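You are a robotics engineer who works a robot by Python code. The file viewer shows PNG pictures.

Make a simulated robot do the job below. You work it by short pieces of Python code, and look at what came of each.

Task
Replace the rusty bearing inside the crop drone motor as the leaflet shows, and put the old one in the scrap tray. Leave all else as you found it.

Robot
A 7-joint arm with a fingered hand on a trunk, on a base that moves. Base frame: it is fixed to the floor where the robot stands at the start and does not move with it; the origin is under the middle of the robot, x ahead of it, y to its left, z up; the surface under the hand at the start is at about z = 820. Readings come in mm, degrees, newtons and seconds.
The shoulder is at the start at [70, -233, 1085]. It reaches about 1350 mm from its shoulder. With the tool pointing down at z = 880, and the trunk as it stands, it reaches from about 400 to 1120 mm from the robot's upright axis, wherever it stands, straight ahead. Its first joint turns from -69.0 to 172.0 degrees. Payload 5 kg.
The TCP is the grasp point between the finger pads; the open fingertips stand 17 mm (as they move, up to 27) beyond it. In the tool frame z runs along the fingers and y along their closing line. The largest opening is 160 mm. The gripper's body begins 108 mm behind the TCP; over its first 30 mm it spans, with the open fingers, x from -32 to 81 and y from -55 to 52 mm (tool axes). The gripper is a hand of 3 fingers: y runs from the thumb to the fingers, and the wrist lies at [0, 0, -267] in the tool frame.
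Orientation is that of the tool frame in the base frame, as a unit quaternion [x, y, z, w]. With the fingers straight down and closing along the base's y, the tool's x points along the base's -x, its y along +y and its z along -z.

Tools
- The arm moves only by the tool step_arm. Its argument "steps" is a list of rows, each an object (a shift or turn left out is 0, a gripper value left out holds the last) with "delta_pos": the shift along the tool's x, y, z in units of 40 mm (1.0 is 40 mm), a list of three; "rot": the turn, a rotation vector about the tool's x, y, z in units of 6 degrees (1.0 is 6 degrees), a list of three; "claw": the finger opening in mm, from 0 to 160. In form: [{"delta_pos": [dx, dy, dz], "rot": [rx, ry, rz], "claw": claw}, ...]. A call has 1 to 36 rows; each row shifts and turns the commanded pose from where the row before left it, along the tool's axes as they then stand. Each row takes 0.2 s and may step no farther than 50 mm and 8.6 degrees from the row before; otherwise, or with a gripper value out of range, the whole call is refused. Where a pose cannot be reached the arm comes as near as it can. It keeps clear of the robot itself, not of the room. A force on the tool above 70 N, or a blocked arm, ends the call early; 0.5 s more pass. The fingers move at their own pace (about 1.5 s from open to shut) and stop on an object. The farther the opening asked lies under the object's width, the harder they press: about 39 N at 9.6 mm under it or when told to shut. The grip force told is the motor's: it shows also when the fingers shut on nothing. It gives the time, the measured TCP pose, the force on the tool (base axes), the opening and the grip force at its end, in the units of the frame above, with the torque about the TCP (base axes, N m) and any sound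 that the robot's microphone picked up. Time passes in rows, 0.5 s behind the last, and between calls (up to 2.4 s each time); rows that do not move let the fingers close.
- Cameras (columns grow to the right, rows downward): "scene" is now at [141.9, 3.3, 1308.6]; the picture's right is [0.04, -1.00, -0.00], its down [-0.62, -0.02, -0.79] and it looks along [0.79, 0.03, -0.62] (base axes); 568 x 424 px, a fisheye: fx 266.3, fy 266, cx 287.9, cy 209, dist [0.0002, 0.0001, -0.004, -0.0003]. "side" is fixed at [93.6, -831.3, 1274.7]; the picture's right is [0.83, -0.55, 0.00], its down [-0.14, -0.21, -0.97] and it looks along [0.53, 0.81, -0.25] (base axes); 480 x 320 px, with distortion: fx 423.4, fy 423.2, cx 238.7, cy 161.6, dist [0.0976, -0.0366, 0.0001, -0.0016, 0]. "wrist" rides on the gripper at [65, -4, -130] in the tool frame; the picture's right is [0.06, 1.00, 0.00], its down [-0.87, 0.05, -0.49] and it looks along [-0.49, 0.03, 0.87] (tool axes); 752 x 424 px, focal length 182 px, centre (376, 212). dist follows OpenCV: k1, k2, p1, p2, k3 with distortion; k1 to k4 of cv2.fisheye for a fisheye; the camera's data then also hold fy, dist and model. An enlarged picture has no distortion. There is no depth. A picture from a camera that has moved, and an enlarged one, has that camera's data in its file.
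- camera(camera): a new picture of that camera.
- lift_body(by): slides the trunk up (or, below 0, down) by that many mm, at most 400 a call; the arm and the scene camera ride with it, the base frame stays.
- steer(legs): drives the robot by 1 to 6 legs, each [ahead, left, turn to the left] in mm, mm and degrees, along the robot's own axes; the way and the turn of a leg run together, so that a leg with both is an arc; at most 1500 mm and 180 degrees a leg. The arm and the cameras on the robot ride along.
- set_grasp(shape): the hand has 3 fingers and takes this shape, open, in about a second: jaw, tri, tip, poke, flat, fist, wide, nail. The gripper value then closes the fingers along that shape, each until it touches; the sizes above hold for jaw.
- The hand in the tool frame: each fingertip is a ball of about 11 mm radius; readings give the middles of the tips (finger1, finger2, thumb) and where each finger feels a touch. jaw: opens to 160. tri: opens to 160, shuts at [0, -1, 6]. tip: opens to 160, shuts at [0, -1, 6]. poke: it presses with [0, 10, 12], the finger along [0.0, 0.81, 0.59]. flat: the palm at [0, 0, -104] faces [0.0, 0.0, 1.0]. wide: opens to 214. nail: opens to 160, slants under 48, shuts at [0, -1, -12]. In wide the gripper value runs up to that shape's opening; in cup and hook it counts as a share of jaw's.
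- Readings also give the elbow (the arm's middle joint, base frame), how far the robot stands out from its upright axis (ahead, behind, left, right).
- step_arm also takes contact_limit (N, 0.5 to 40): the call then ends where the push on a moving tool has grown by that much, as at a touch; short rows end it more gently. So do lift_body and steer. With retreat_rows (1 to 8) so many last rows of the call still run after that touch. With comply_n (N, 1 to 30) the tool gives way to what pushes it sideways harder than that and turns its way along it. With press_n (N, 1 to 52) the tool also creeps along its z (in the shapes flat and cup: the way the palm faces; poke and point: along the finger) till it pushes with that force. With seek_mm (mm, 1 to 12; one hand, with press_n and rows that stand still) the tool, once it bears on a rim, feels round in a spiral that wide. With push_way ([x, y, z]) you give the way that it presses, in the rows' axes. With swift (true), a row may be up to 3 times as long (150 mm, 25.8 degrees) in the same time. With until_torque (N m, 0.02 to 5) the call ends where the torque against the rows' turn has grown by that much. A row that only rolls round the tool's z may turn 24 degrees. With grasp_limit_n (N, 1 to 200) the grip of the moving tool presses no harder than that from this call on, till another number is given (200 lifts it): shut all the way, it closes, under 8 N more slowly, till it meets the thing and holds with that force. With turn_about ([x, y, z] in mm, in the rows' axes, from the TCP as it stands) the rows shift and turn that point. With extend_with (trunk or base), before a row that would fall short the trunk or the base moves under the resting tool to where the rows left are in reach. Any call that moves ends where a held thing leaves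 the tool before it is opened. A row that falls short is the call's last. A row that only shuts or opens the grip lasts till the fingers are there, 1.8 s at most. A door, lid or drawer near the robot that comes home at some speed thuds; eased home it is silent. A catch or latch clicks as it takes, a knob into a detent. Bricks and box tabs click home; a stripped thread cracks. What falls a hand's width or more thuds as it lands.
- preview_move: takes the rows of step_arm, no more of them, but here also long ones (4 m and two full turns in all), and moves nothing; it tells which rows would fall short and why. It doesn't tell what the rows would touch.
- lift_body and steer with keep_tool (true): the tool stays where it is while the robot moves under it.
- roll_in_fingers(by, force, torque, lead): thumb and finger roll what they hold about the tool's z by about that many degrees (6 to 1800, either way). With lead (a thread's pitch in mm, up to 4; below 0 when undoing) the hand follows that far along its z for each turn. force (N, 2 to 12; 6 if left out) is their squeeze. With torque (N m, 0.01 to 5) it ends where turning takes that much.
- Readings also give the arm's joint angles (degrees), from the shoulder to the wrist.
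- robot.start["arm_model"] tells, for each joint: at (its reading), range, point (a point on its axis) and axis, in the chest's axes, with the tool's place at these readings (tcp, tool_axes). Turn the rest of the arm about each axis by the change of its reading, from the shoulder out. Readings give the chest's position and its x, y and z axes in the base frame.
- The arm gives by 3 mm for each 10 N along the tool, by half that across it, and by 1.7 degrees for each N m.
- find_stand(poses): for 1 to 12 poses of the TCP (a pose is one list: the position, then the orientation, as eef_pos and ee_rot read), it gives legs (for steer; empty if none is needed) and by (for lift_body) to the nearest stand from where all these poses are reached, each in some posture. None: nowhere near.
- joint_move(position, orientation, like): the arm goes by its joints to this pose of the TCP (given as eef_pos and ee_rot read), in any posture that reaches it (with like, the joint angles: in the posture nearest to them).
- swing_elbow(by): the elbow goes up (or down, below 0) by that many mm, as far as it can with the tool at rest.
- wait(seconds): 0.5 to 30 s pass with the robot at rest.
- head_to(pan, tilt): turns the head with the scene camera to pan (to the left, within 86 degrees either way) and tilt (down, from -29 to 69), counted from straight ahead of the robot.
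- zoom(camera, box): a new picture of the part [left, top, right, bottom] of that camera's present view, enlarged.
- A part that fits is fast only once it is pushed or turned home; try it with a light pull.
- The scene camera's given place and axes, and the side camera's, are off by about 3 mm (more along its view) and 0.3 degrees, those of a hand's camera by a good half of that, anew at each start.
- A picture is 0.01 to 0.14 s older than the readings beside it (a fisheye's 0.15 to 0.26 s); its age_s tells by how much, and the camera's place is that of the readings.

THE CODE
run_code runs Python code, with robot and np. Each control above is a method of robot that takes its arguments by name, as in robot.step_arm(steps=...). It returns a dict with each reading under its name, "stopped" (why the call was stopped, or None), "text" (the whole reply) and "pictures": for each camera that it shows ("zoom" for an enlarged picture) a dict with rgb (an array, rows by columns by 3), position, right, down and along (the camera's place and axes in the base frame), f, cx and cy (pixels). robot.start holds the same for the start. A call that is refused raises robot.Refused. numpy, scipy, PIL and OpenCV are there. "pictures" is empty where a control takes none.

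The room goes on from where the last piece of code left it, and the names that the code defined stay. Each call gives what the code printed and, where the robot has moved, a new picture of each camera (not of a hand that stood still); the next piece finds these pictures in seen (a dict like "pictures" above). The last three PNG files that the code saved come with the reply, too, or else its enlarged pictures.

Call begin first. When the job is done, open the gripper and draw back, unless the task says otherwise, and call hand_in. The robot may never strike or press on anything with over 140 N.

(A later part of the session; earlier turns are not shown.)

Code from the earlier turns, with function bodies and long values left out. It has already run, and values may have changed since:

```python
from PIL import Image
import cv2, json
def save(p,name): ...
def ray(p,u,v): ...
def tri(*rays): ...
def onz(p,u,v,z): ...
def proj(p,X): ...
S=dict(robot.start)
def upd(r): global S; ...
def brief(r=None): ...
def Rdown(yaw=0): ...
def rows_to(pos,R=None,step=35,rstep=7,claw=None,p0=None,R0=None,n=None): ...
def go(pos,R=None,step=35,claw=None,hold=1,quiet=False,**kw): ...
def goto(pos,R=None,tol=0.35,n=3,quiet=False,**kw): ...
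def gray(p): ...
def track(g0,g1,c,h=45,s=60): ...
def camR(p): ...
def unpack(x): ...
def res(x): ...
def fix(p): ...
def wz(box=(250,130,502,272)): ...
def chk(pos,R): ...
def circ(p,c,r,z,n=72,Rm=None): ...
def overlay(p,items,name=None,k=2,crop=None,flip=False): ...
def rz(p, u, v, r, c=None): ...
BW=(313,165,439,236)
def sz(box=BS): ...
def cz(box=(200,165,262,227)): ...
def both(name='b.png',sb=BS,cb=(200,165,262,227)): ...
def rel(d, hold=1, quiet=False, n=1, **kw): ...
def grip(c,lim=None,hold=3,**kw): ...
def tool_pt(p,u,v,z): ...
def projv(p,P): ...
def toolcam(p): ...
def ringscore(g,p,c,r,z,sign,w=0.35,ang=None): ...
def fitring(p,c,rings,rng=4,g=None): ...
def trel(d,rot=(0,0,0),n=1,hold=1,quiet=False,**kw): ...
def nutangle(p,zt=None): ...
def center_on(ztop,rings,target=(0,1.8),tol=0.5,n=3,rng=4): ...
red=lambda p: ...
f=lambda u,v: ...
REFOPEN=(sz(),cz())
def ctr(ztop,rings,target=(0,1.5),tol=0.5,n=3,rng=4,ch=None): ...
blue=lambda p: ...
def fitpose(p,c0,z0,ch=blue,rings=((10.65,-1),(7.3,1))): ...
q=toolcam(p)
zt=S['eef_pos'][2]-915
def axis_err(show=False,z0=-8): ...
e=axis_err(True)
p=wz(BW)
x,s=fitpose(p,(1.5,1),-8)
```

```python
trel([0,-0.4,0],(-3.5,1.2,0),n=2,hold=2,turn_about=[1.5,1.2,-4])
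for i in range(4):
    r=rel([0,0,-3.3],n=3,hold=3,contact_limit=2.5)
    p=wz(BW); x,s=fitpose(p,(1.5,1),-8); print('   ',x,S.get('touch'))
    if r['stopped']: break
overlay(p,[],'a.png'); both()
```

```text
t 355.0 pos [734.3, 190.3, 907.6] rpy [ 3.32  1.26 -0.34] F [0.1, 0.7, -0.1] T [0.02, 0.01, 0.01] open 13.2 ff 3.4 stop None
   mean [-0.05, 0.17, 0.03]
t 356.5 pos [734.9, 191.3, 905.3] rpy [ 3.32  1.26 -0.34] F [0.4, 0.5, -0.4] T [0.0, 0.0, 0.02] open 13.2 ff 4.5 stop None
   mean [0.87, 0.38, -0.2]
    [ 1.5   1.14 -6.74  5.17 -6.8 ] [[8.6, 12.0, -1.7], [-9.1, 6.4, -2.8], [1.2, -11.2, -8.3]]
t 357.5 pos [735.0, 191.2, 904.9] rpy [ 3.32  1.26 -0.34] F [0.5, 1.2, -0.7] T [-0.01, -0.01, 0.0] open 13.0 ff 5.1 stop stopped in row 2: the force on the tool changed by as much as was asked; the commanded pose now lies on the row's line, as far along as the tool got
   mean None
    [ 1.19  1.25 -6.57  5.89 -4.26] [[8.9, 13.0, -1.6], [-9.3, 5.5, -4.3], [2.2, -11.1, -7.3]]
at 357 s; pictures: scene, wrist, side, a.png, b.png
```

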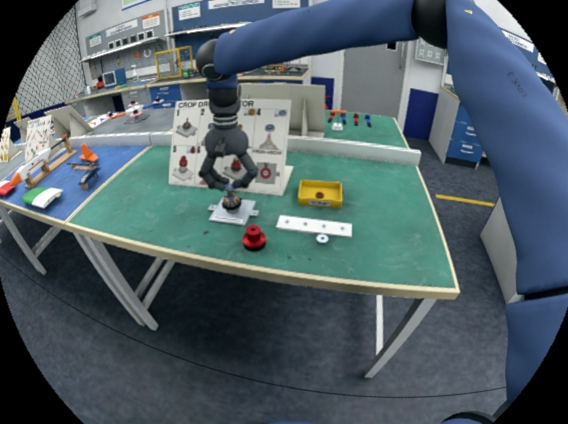

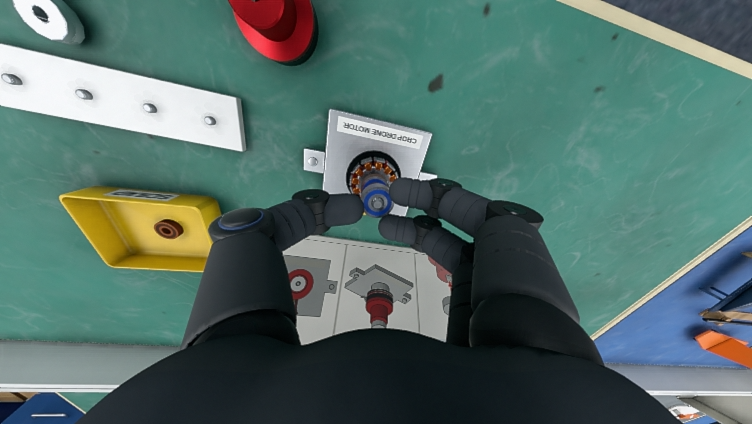

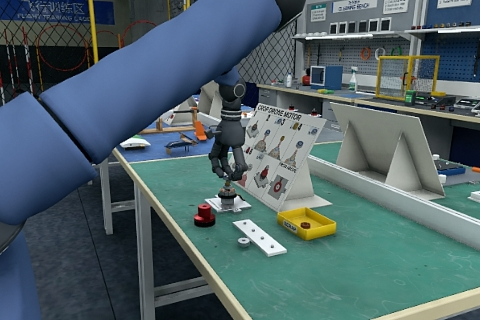

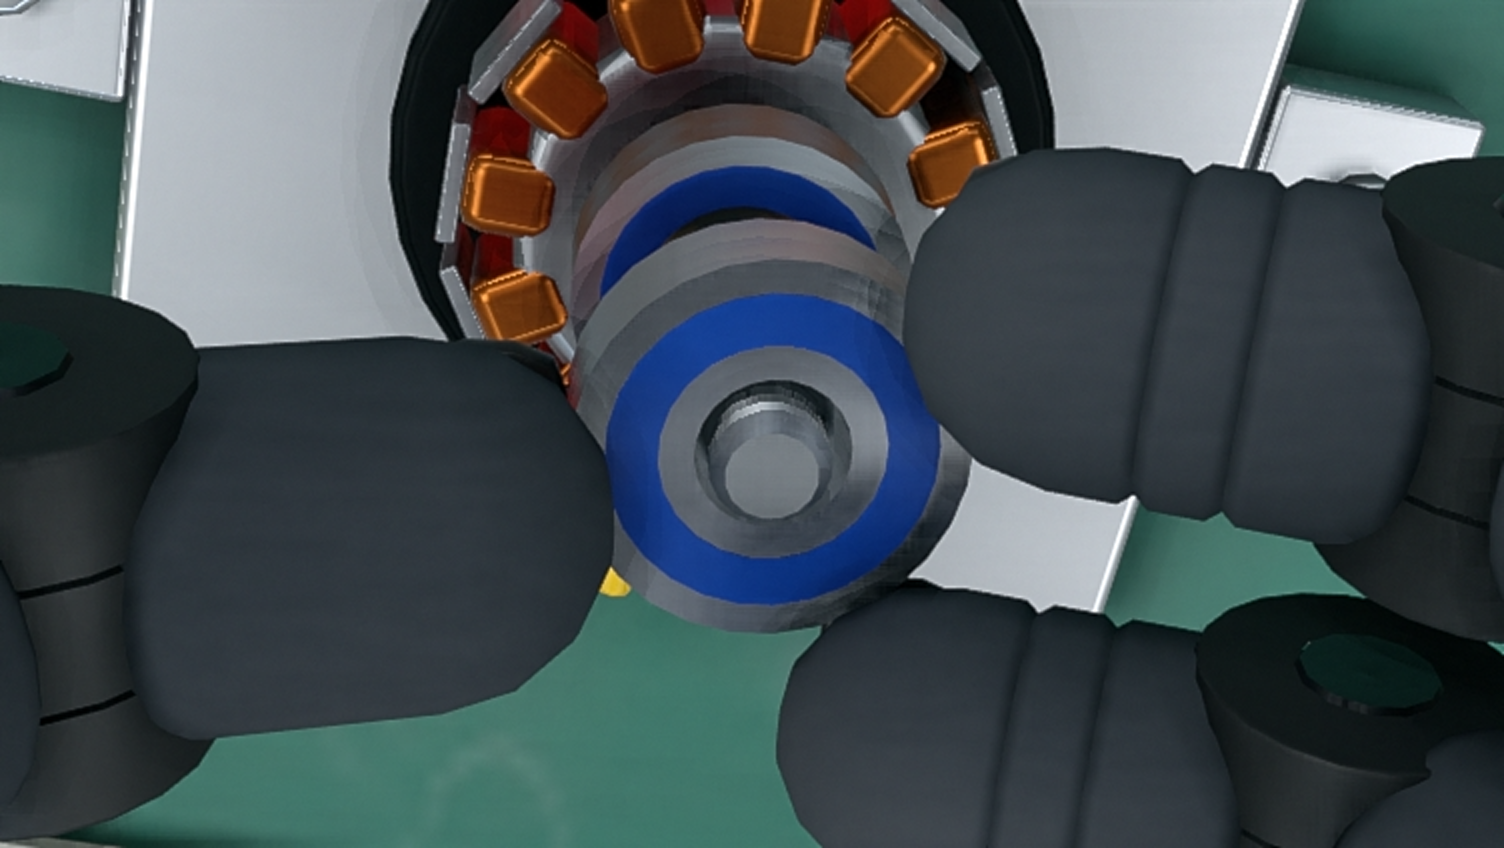

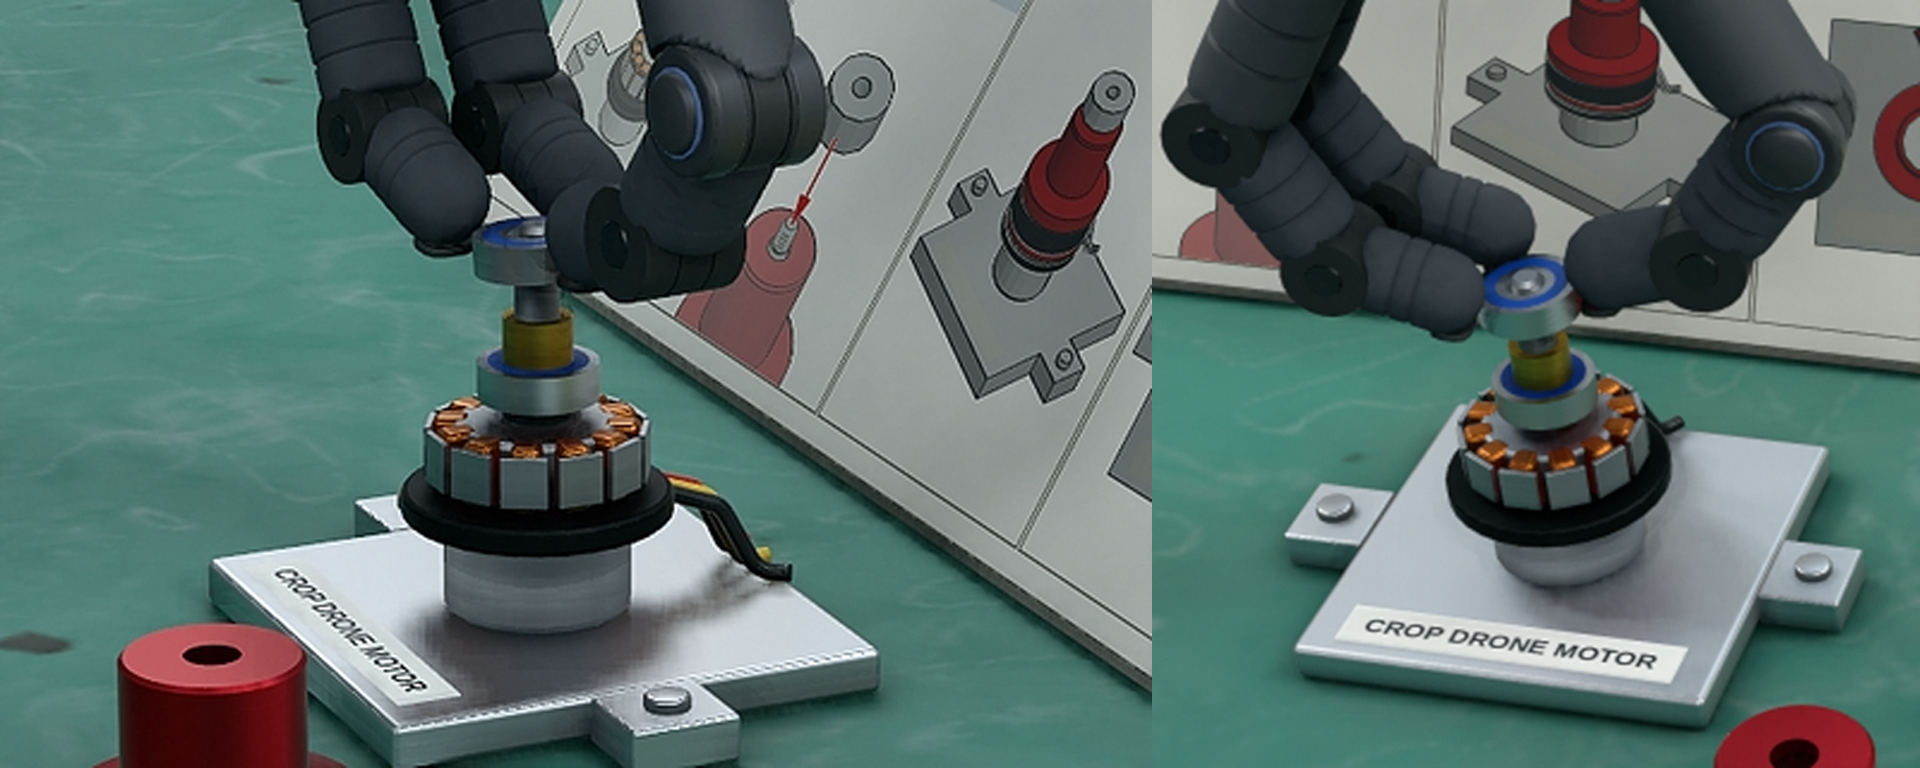

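```python
for i in range(4):
    r=rel([0.1,0,-2.8],n=2,hold=3,contact_limit=4)
    p=wz(BW); x,s=fitpose(p,(1.5,1),-7); print('   ',x,S.get('touch'))
    if r['stopped'] or r.get('mean force',[0,0,0])[2]>2: break
overlay(p,[],'a.png',k=1); both()
```

```text
t 358.6 pos [734.5, 190.0, 901.1] rpy [ 3.32  1.26 -0.34] F [0.8, 0.7, -0.6] T [-0.01, 0.01, 0.0] open 13.0 ff 4.1 stop None
   mean [0.26, 1.14, -0.02]
    [ 1.28  1.19 -6.61  5.51 -4.55] [[9.1, 11.8, -2.0], [-9.5, 6.7, -3.0], [1.5, -11.4, -8.2]]
t 359.8 pos [733.5, 191.9, 900.0] rpy [ 3.32  1.15 -0.46] F [2.3, 2.3, 0.9] T [0.0, 0.02, 0.01] open 13.0 ff 5.2 stop None
   mean [2.15, 1.96, 1.07]
    [ 1.21  1.25 -6.69  5.76 -4.29] [[8.8, 11.5, -1.7], [-9.2, 5.6, -3.3], [0.1, -10.5, -7.6]]
t 361.0 pos [735.0, 191.0, 896.5] rpy [ 3.32  1.15 -0.34] F [1.7, 0.6, -0.3] T [0.0, 0.01, 0.03] open 12.5 ff 4.7 stop None
   mean [0.53, 0.32, 0.02]
    [ 1.3   0.92 -6.43  4.24 -5.56] [[9.1, 11.2, -1.9], [-9.1, 5.4, -2.8], [1.0, -10.4, -9.0]]
t 362.1 pos [735.0, 190.9, 896.1] rpy [ 3.32  1.37 -0.34] F [0.8, 1.2, 0.4] T [-0.03, -0.01, 0.01] open 12.5 ff 5.3 stop stopped in row 3: the force on the tool changed by as much as was asked; the commanded pose now lies on the row's line, as far along as the tool got
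   mean None
    [ 1.25  0.85 -6.26  3.43 -4.49] [[9.0, 11.2, -1.7], [-9.0, 5.4, -2.3], [1.2, -11.9, -8.1]]
at 362 s; pictures: scene, wrist, side, a.png, b.png
```

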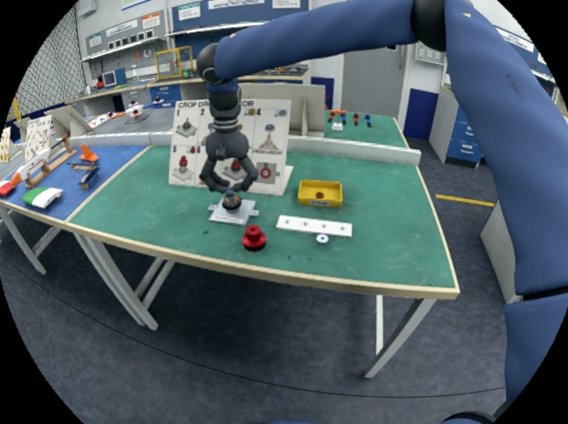

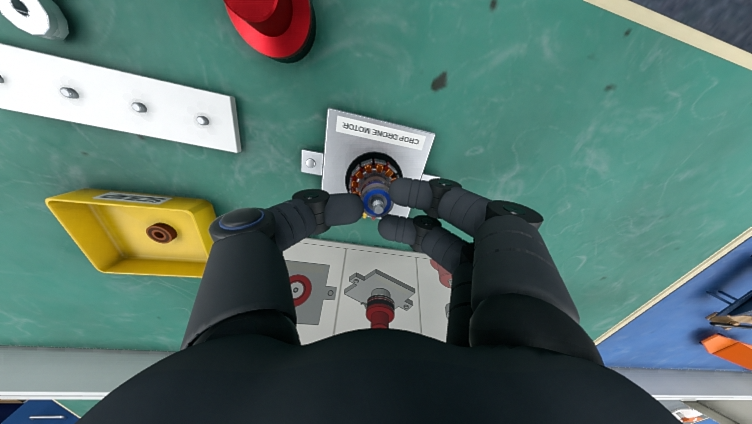

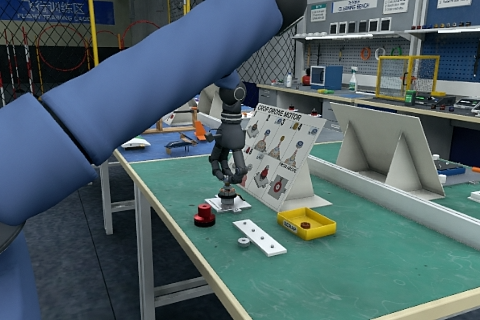

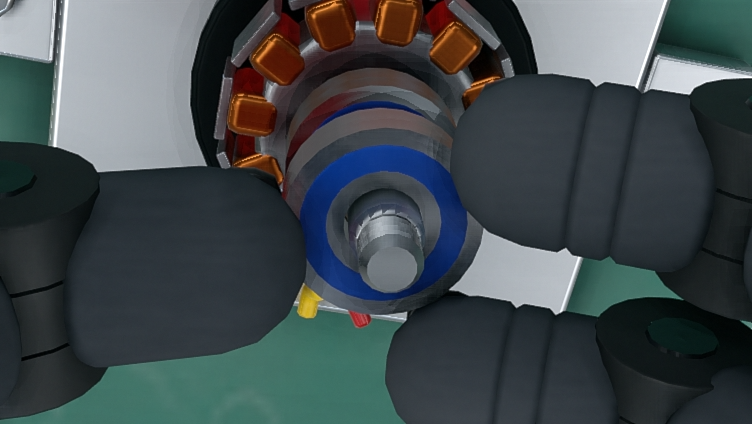

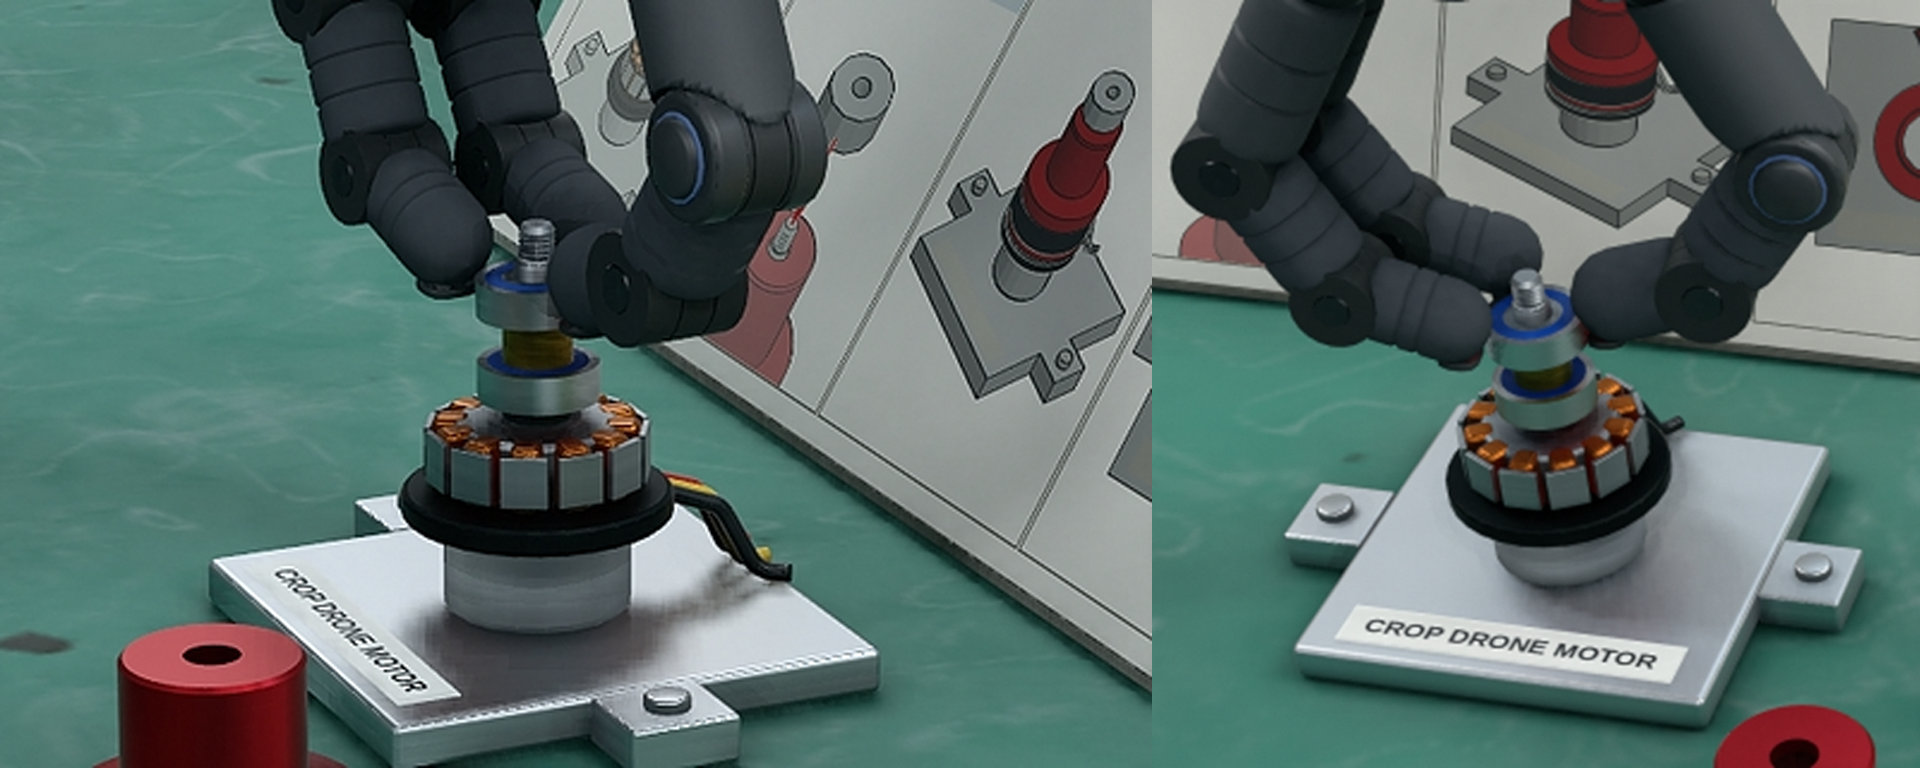

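```python
grip(24,hold=1); grip(40,hold=1)
rel([0,0,55],n=5,hold=1)
go([732,190,955],Rdown(0),hold=2)
a=sz()
def cmp(A,B,crop,k=5,name='a.png'):
    f=lambda p:cv2.resize(np.ascontiguousarray(p['rgb'][crop[1]:crop[3],crop[0]:crop[2]]),None,fx=k,fy=k,interpolation=cv2.INTER_CUBIC)
    Image.fromarray(np.hstack([f(A),f(B)])).save(name)
cmp(REFOPEN[0],a,(155,70,295,240))
```

```text
t 363.5 pos [734.8, 190.8, 896.1] rpy [ 3.21  1.26 -0.23] F [0.6, -0.4, 0.3] T [-0.01, -0.02, 0.01] open 21.8 ff 0.0 stop None
   mean [0.41, 0.27, 0.01] [[15.2, 22.9, -10.9], [-15.2, 21.8, -11.6], [0.6, -24.5, -13.5]] []
t 364.7 pos [734.8, 190.8, 896.1] rpy [ 3.21  1.26 -0.23] F [0.1, 0.4, 1.3] T [-0.01, -0.03, 0.02] open 37.5 ff 0.0 stop None
   mean [0.12, 0.02, 0.09] [[14.4, 30.9, -11.0], [-15.4, 30.6, -11.8], [-0.1, -31.2, -12.5]] []
t 366.1 pos [734.1, 190.8, 950.9] rpy [ 3.21  1.26 -0.23] F [0.1, -0.5, 0.3] T [-0.01, -0.01, -0.02] open 37.5 ff 0.1 stop None
   mean None
t 367.1 pos [731.4, 188.8, 955.9] rpy [ 0.23  0.   -0.46] F [-0.7, 0.8, -0.2] T [-0.02, 0.01, -0.01] open 37.5 ff 0.0 stop None
at 367 s; pictures: scene, wrist, side, a.png
```

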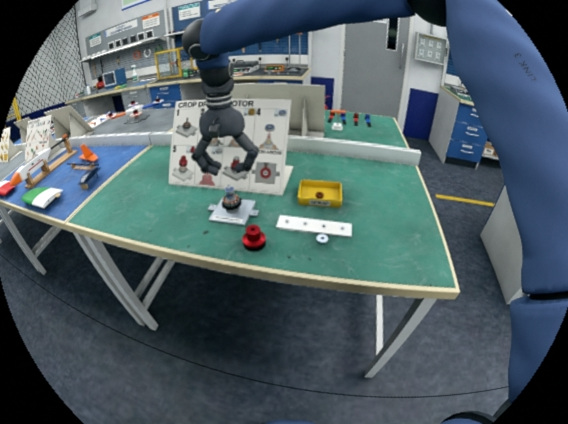

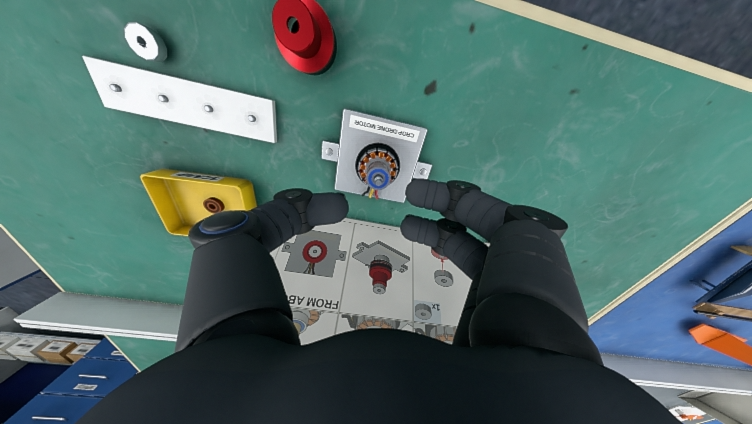

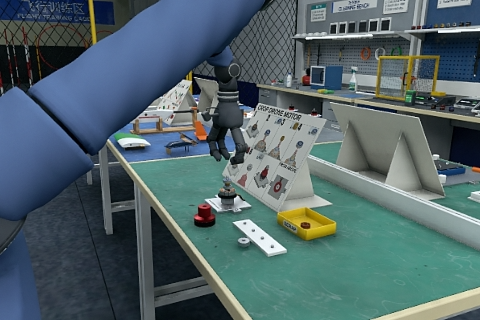

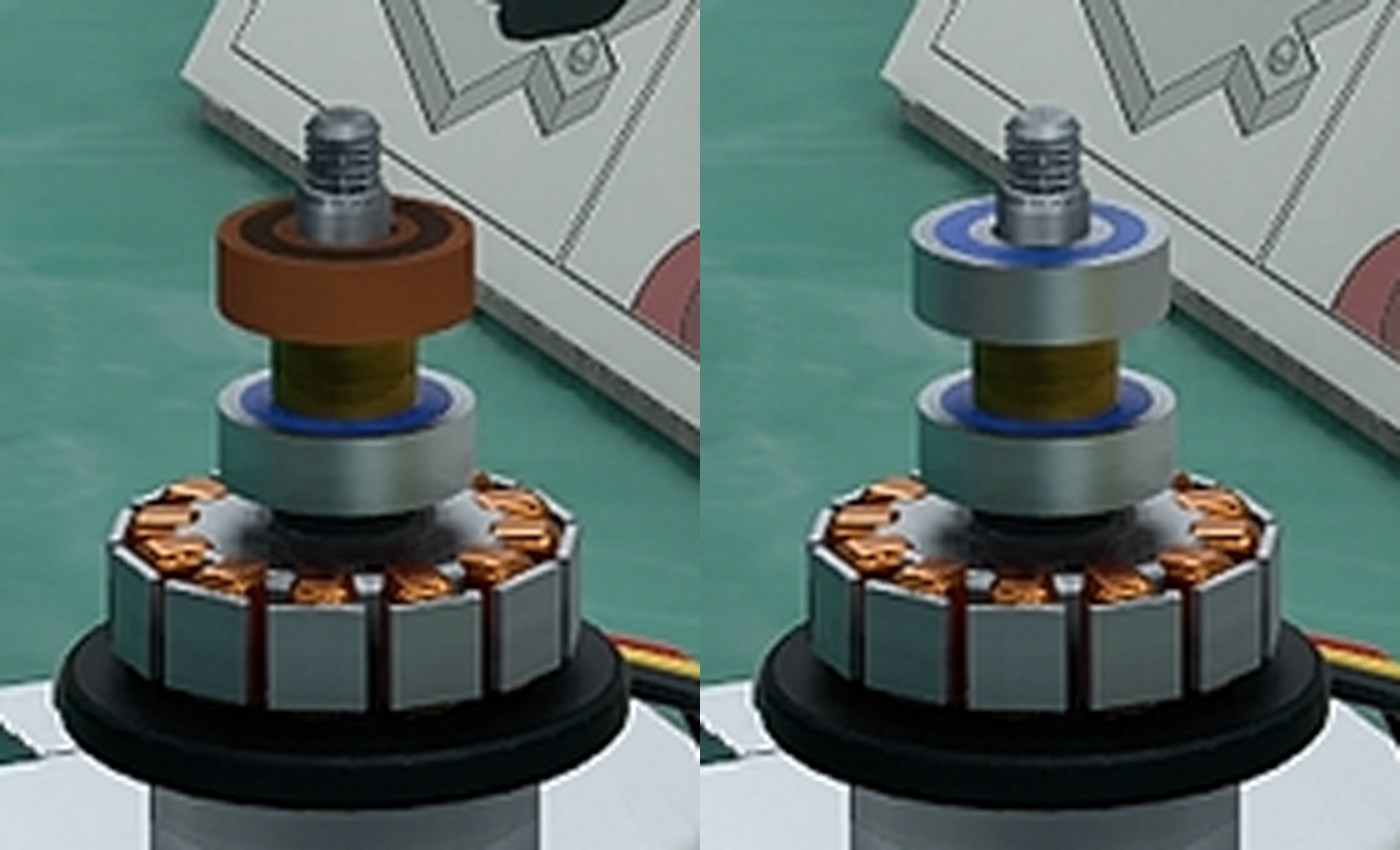

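```python
go([620,120,955],Rdown(0),hold=0,quiet=True)
upd(robot.set_grasp(shape='tip'))
go([610,109,900],Rdown(0),claw=55,hold=6)
BELLR=[(17.5,0,-1,0.35,np.arange(130,231,3)),(5.6,-1,1)]
q,c,zt=ctr(868.3,BELLR,ch=red,tol=1.0,n=2)
rel([0,0,866-S['eef_pos'][2]],n=5,hold=3,contact_limit=4)
q,c,zt=ctr(868.3,BELLR,ch=red,tol=0.7,n=3); brief()
overlay(q,[(c,17.5,zt),(c,5.6,zt-1)],'a.png',k=1)
```

```text
t 371.5 pos [613.2, 111.8, 900.7] rpy [ 0.   -0.34  0.23] F [0.3, -0.4, -0.3] T [-0.04, 0.02, -0.02] open 60.7 ff 1.9 stop None
  centre [-3.41  2.18] 1.0 z 900.7
  centre [-1.05  1.58] 1.0 z 899.9
t 374.5 pos [614.2, 112.5, 864.7] rpy [ 0.11 -0.23  0.11] F [-0.1, 0.0, 2.6] T [0.08, -0.01, -0.01] open 56.0 ff 0.1 stop None
   mean [0.89, -0.46, 1.38]
  centre [1.91 4.36] 0.9 z 864.7
  centre [3.28 2.25] 0.9 z 866.3
  centre [1.61 3.48] 0.7 z 864.9
t 375.7 pos [608.8, 114.6, 864.9] rpy [ 0.   -0.34  0.11] F [0.0, 0.3, 0.3] T [0.03, 0.0, -0.05] open 55.9 ff 0.0 stop None
at 376 s; pictures: scene, wrist, side, a.png
```

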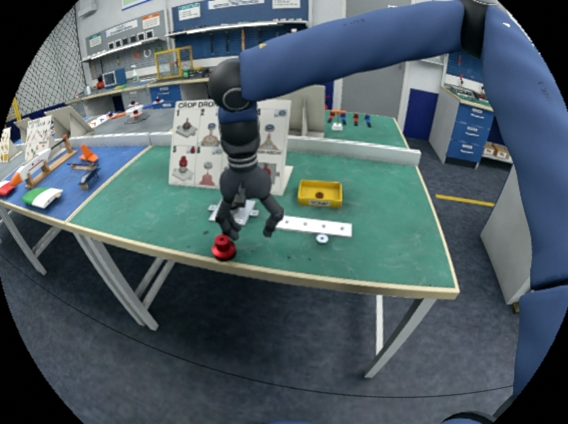

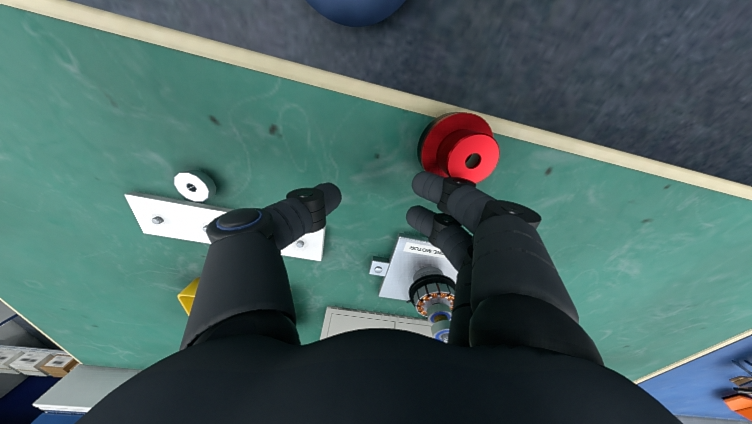

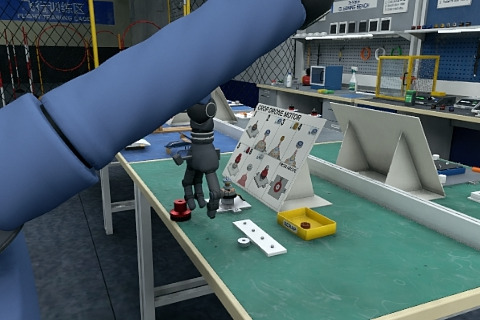

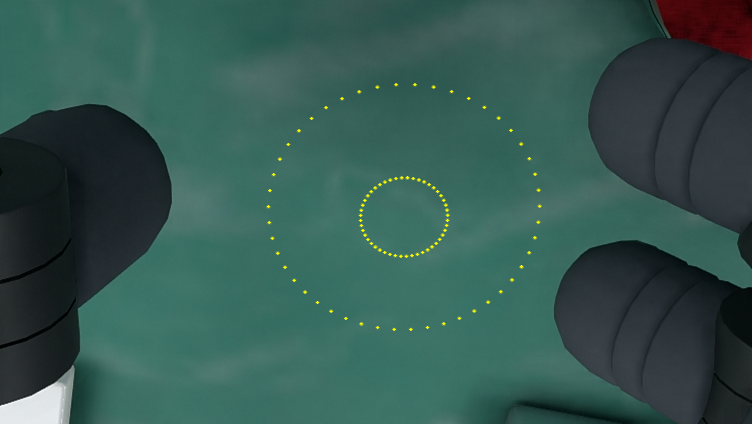

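```python
print(S['text'])
BS6=(150,175,240,235); CB6=(190,210,260,280)
both('b.png',BS6,CB6)
rel([0,0,50],n=6,hold=3)
p=wz((376,90,540,182)); save(p,'a.png'); BP=p
both('c.png',BS6,CB6)
```

```text
time_s: 375.7
eef_pos: [608.8, 114.6, 864.9]
ee_rot: [-0.001, 1.0, 0.0, 0.003]
contact_force: [0.0, 0.3, 0.3]
wrist_torque: [0.03, 0.0, -0.05]
opening: 55.9
finger_force: 0.0
shape: tip
fingertips: [[15.1, 38.3, 6.1], [-14.3, 38.4, 6.6], [0.4, -40.8, 4.7]]
touch: [[20.7, 58.8, -4.1], -, -]
joint angles: [121.8, 9.5, -109.1, 113.0, -65.5, 23.2, 103.2]
elbow: [553.2, -289.6, 1368.6]
joints allow a turn about the tool's z of: [70.0, -290.0]
trunk travel left (down, up): [-474.0, 466.0]
robot x, y, heading: [1.6, 3.2, -0.1]
stands out: [665.0, 280.0, 280.0, 380.0]
chest position: [4.7, -1.5, 1083.8]
chest axes: [[1.0, 0.0, -0.0044], [0.0, 1.0, 0.0017], [0.0044, -0.0017, 1.0]]
head pan, tilt: [2.3, 37.8]
t 377.6 pos [608.2, 114.5, 914.9] rpy [-0.11 -0.34  0.23] F [0.0, -0.3, 0.1] T [-0.05, 0.01, -0.03] open 56.0 ff 0.0 stop None
   mean [0.09, 0.07, 0.4]
at 378 s; pictures: scene, wrist, side, b.png, a.png, c.png
```

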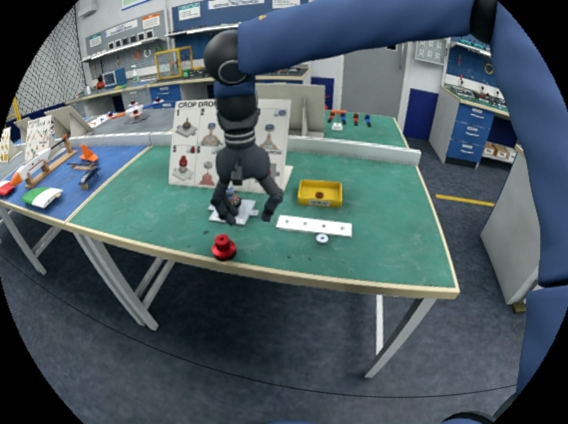

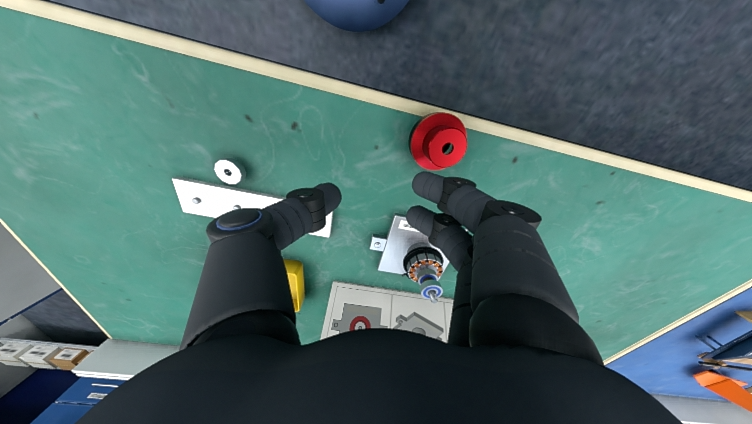

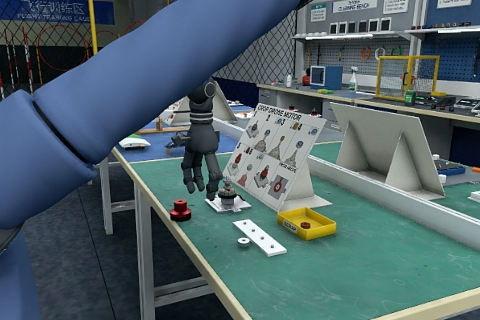

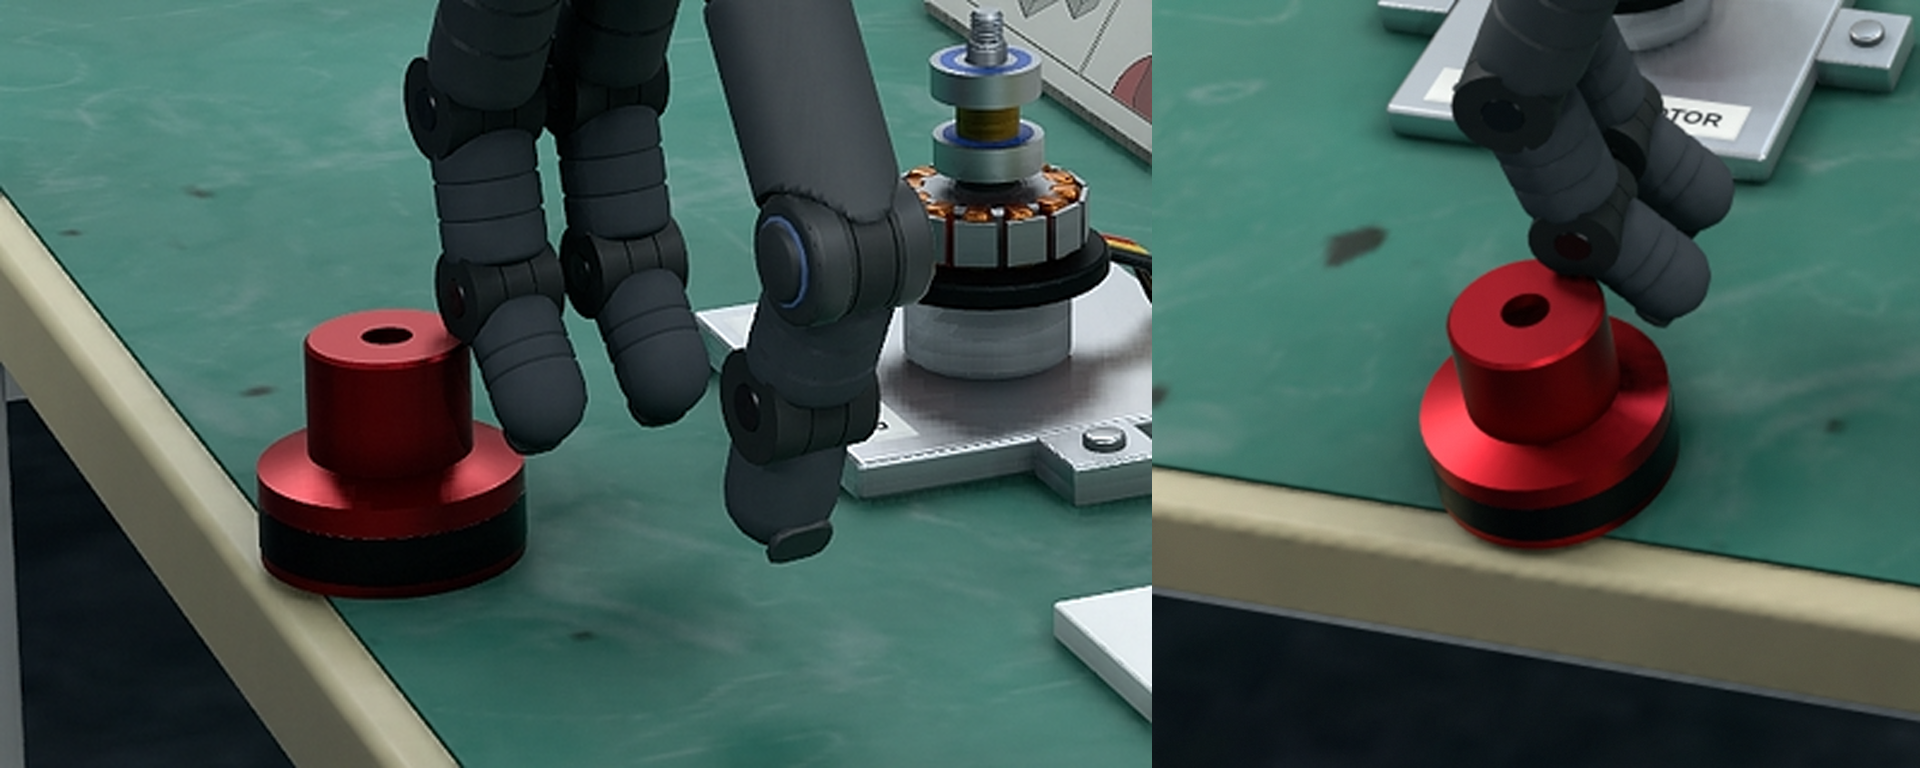

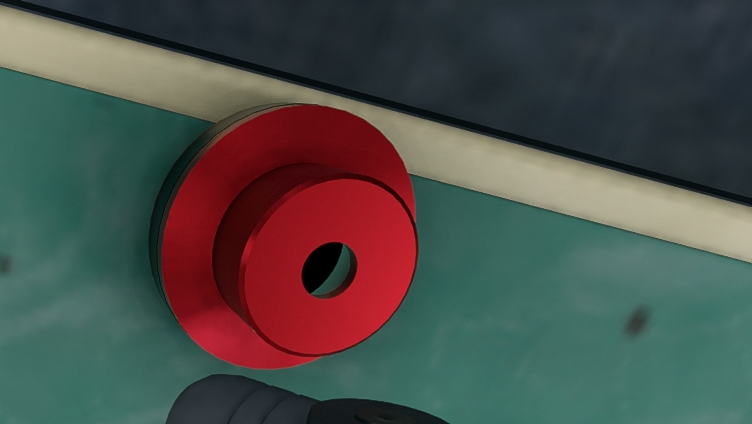

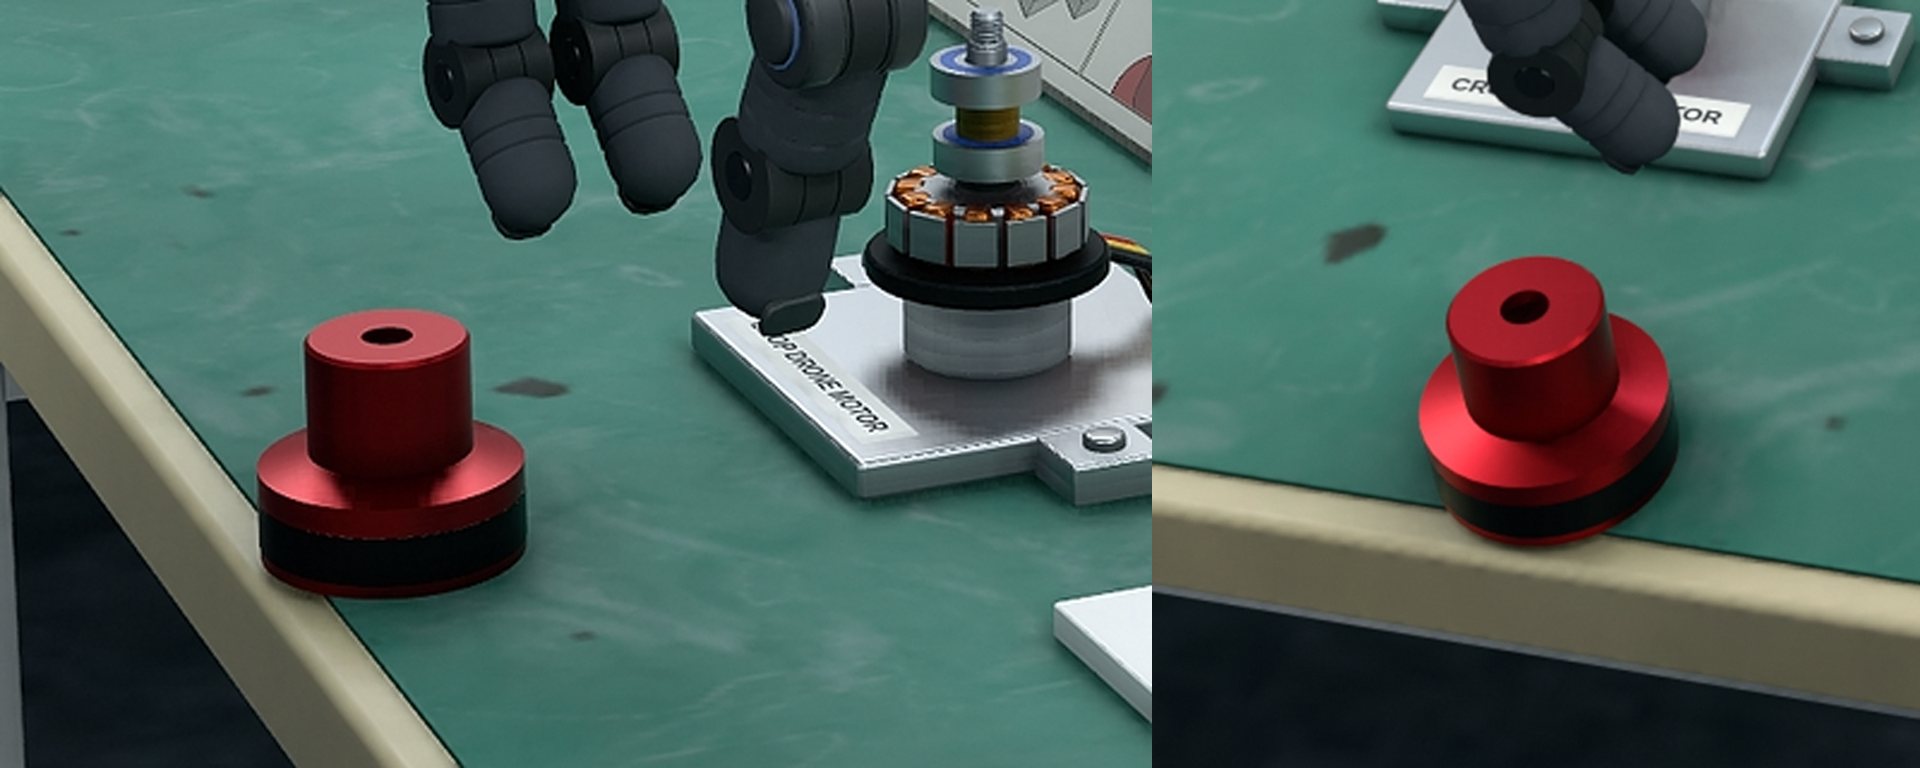

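```python
X=onz(BP,329,270,868.3); print(X)
go([X[0],X[1]-1.5,912],Rdown(0),step=15,hold=3)
def ctr(ztop,rings,target=(0,1.5),tol=0.5,n=3,rng=4,ch=None,smin=6,gain=0.8):
    for i in range(n):
        p=wz(BW); q=toolcam(p); zt=S['eef_pos'][2]-ztop
        c,s=fitring(q,target,[(rr[0],zt+rr[1])+tuple(rr[2:]) for rr in rings],rng=rng,g=None if ch is None else ch(p)); e=c-np.array(target); print('  centre',c,round(s,1),'z',S['eef_pos'][2])
        if s<smin:
            save(p,'a.png'); raise RuntimeError('part not found where expected')
        if np.linalg.norm(e)<tol or i==n-1: break
        trel([gain*e[0],gain*e[1],0],hold=2,quiet=True)
    return q,c,zt
q,c,zt=ctr(868.3,BELLR,ch=red,tol=1.0,n=2)
overlay(q,[(c,17.5,zt),(c,5.6,zt-1)],'a.png',k=1)
```

```text
[572.83 178.93 868.3 ]
t 379.3 pos [571.7, 178.3, 912.8] rpy [-0.11  0.23  0.11] F [-0.4, -0.6, 0.9] T [0.01, 0.02, 0.01] open 56.0 ff 0.1 stop None
  centre [-0.63  1.35] 16.1 z 912.8
at 379 s; pictures: scene, wrist, side, a.png
```

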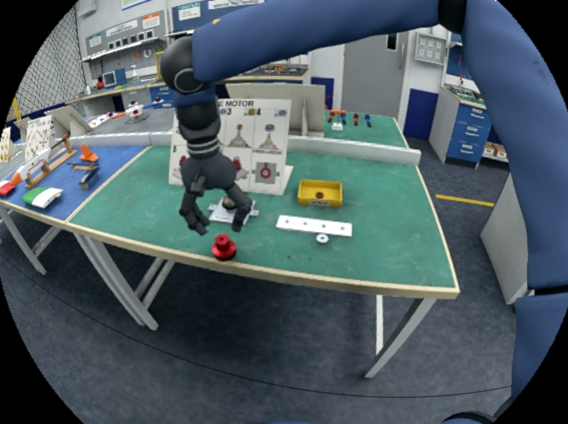

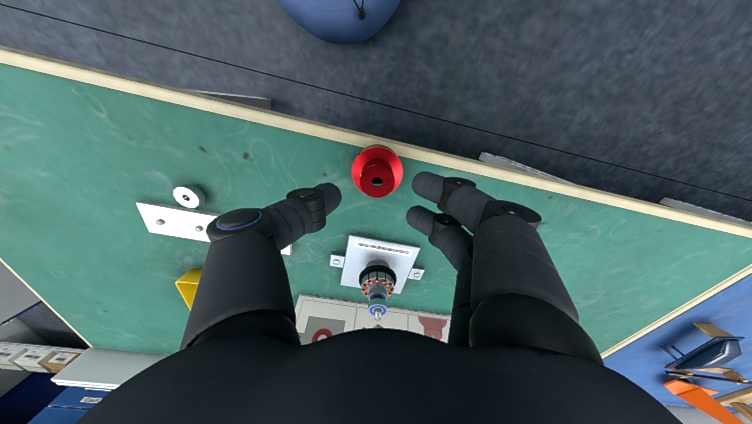

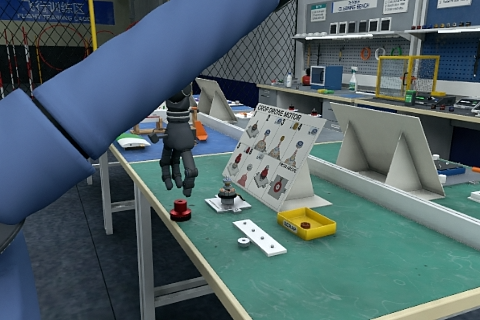

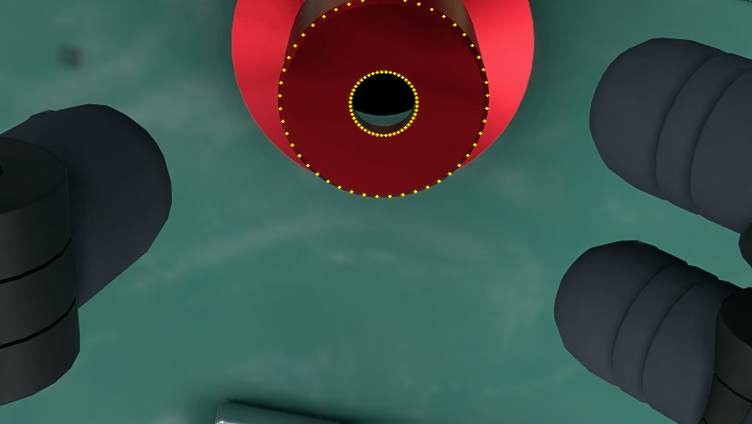

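```python
rel([0.4,0,-24],n=4,hold=2,contact_limit=3)
q,c,zt=ctr(868.3,BELLR,ch=red,tol=1.5,n=2)
rel([0,0,866-S['eef_pos'][2]],n=5,hold=3,contact_limit=3)
q,c,zt=ctr(868.3,BELLR,ch=red,tol=0.7,n=3); brief()
grip(36,15,hold=1); grip(0,6,hold=3); grip(0,15,hold=3)
r=rel([0,0,15],n=3,hold=3); print(r.get('touch'))
p=wz((313,150,439,236)); BH=p; overlay(p,[],'a.png',k=1); both('b.png',BS6,CB6)
```

```text
t 380.8 pos [572.0, 178.8, 888.9] rpy [-0.11  0.23  0.11] F [0.3, 0.3, -0.6] T [0.0, 0.03, 0.01] open 56.0 ff 0.1 stop None
   mean [0.16, -0.05, 0.18]
  centre [-0.64  1.3 ] 17.9 z 888.9
t 382.6 pos [572.1, 179.3, 864.3] rpy [-0.11  0.23  0.11] F [-0.8, -0.3, 0.1] T [0.0, -0.03, -0.02] open 56.0 ff 0.2 stop None
   mean [-0.07, 0.06, 0.09]
  centre [0.  0.8] 20.4 z 864.3
  centre [-0.42  1.72] 19.5 z 865.1
t 383.3 pos [572.2, 177.2, 865.1] rpy [-0.11  0.23  0.11] F [-0.2, 0.8, 0.4] T [0.01, 0.0, -0.01] open 56.0 ff 0.0 stop None
t 384.8 pos [572.1, 177.1, 865.1] rpy [-0.11  0.23  0.11] F [-0.5, 0.2, 0.0] T [-0.03, -0.02, -0.01] open 34.1 ff 0.1 stop None
   mean [-0.12, -0.2, 0.01] [[15.3, 27.6, 6.0], [-14.8, 28.0, 7.2], [0.2, -28.5, 4.2]] []
t 386.0 pos [572.2, 177.1, 864.9] rpy [-0.11  0.23  0.11] F [0.6, -0.3, -0.3] T [0.0, 0.04, 0.0] open 27.6 ff 4.4 stop None
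   mean [0.1, 0.11, 0.46] [[15.3, 24.8, 6.2], [-16.3, 24.5, 5.7], [0.6, -25.7, 4.1]] [('touch', [[10.5, 18.7, 6.5], [-10.5, 17.3, 6.6], [1.8, -14.8, 4.9]])]
t 386.9 pos [572.2, 177.2, 864.9] rpy [-0.11  0.23  0.11] F [0.3, 0.3, 0.6] T [0.0, -0.02, 0.01] open 26.6 ff 12.7 stop None
   mean [0.34, -0.08, -0.2] [[15.2, 23.9, 6.6], [-15.0, 22.8, 6.6], [-0.2, -24.2, 4.9]] [('touch', [[10.2, 16.5, 6.0], [-9.3, 16.9, 5.8], [1.2, -15.1, 5.6]])]
t 388.2 pos [572.0, 177.9, 881.1] rpy [-0.11  0.23  0.11] F [0.0, -0.1, -0.7] T [0.02, -0.03, -0.02] open 25.7 ff 14.7 stop None
   mean [0.19, -0.16, -0.9]
[[9.5, 16.7, 5.6], [-10.2, 17.1, 6.1], [1.1, -15.3, 5.2]]
at 388 s; pictures: scene, wrist, side, a.png, b.png
```

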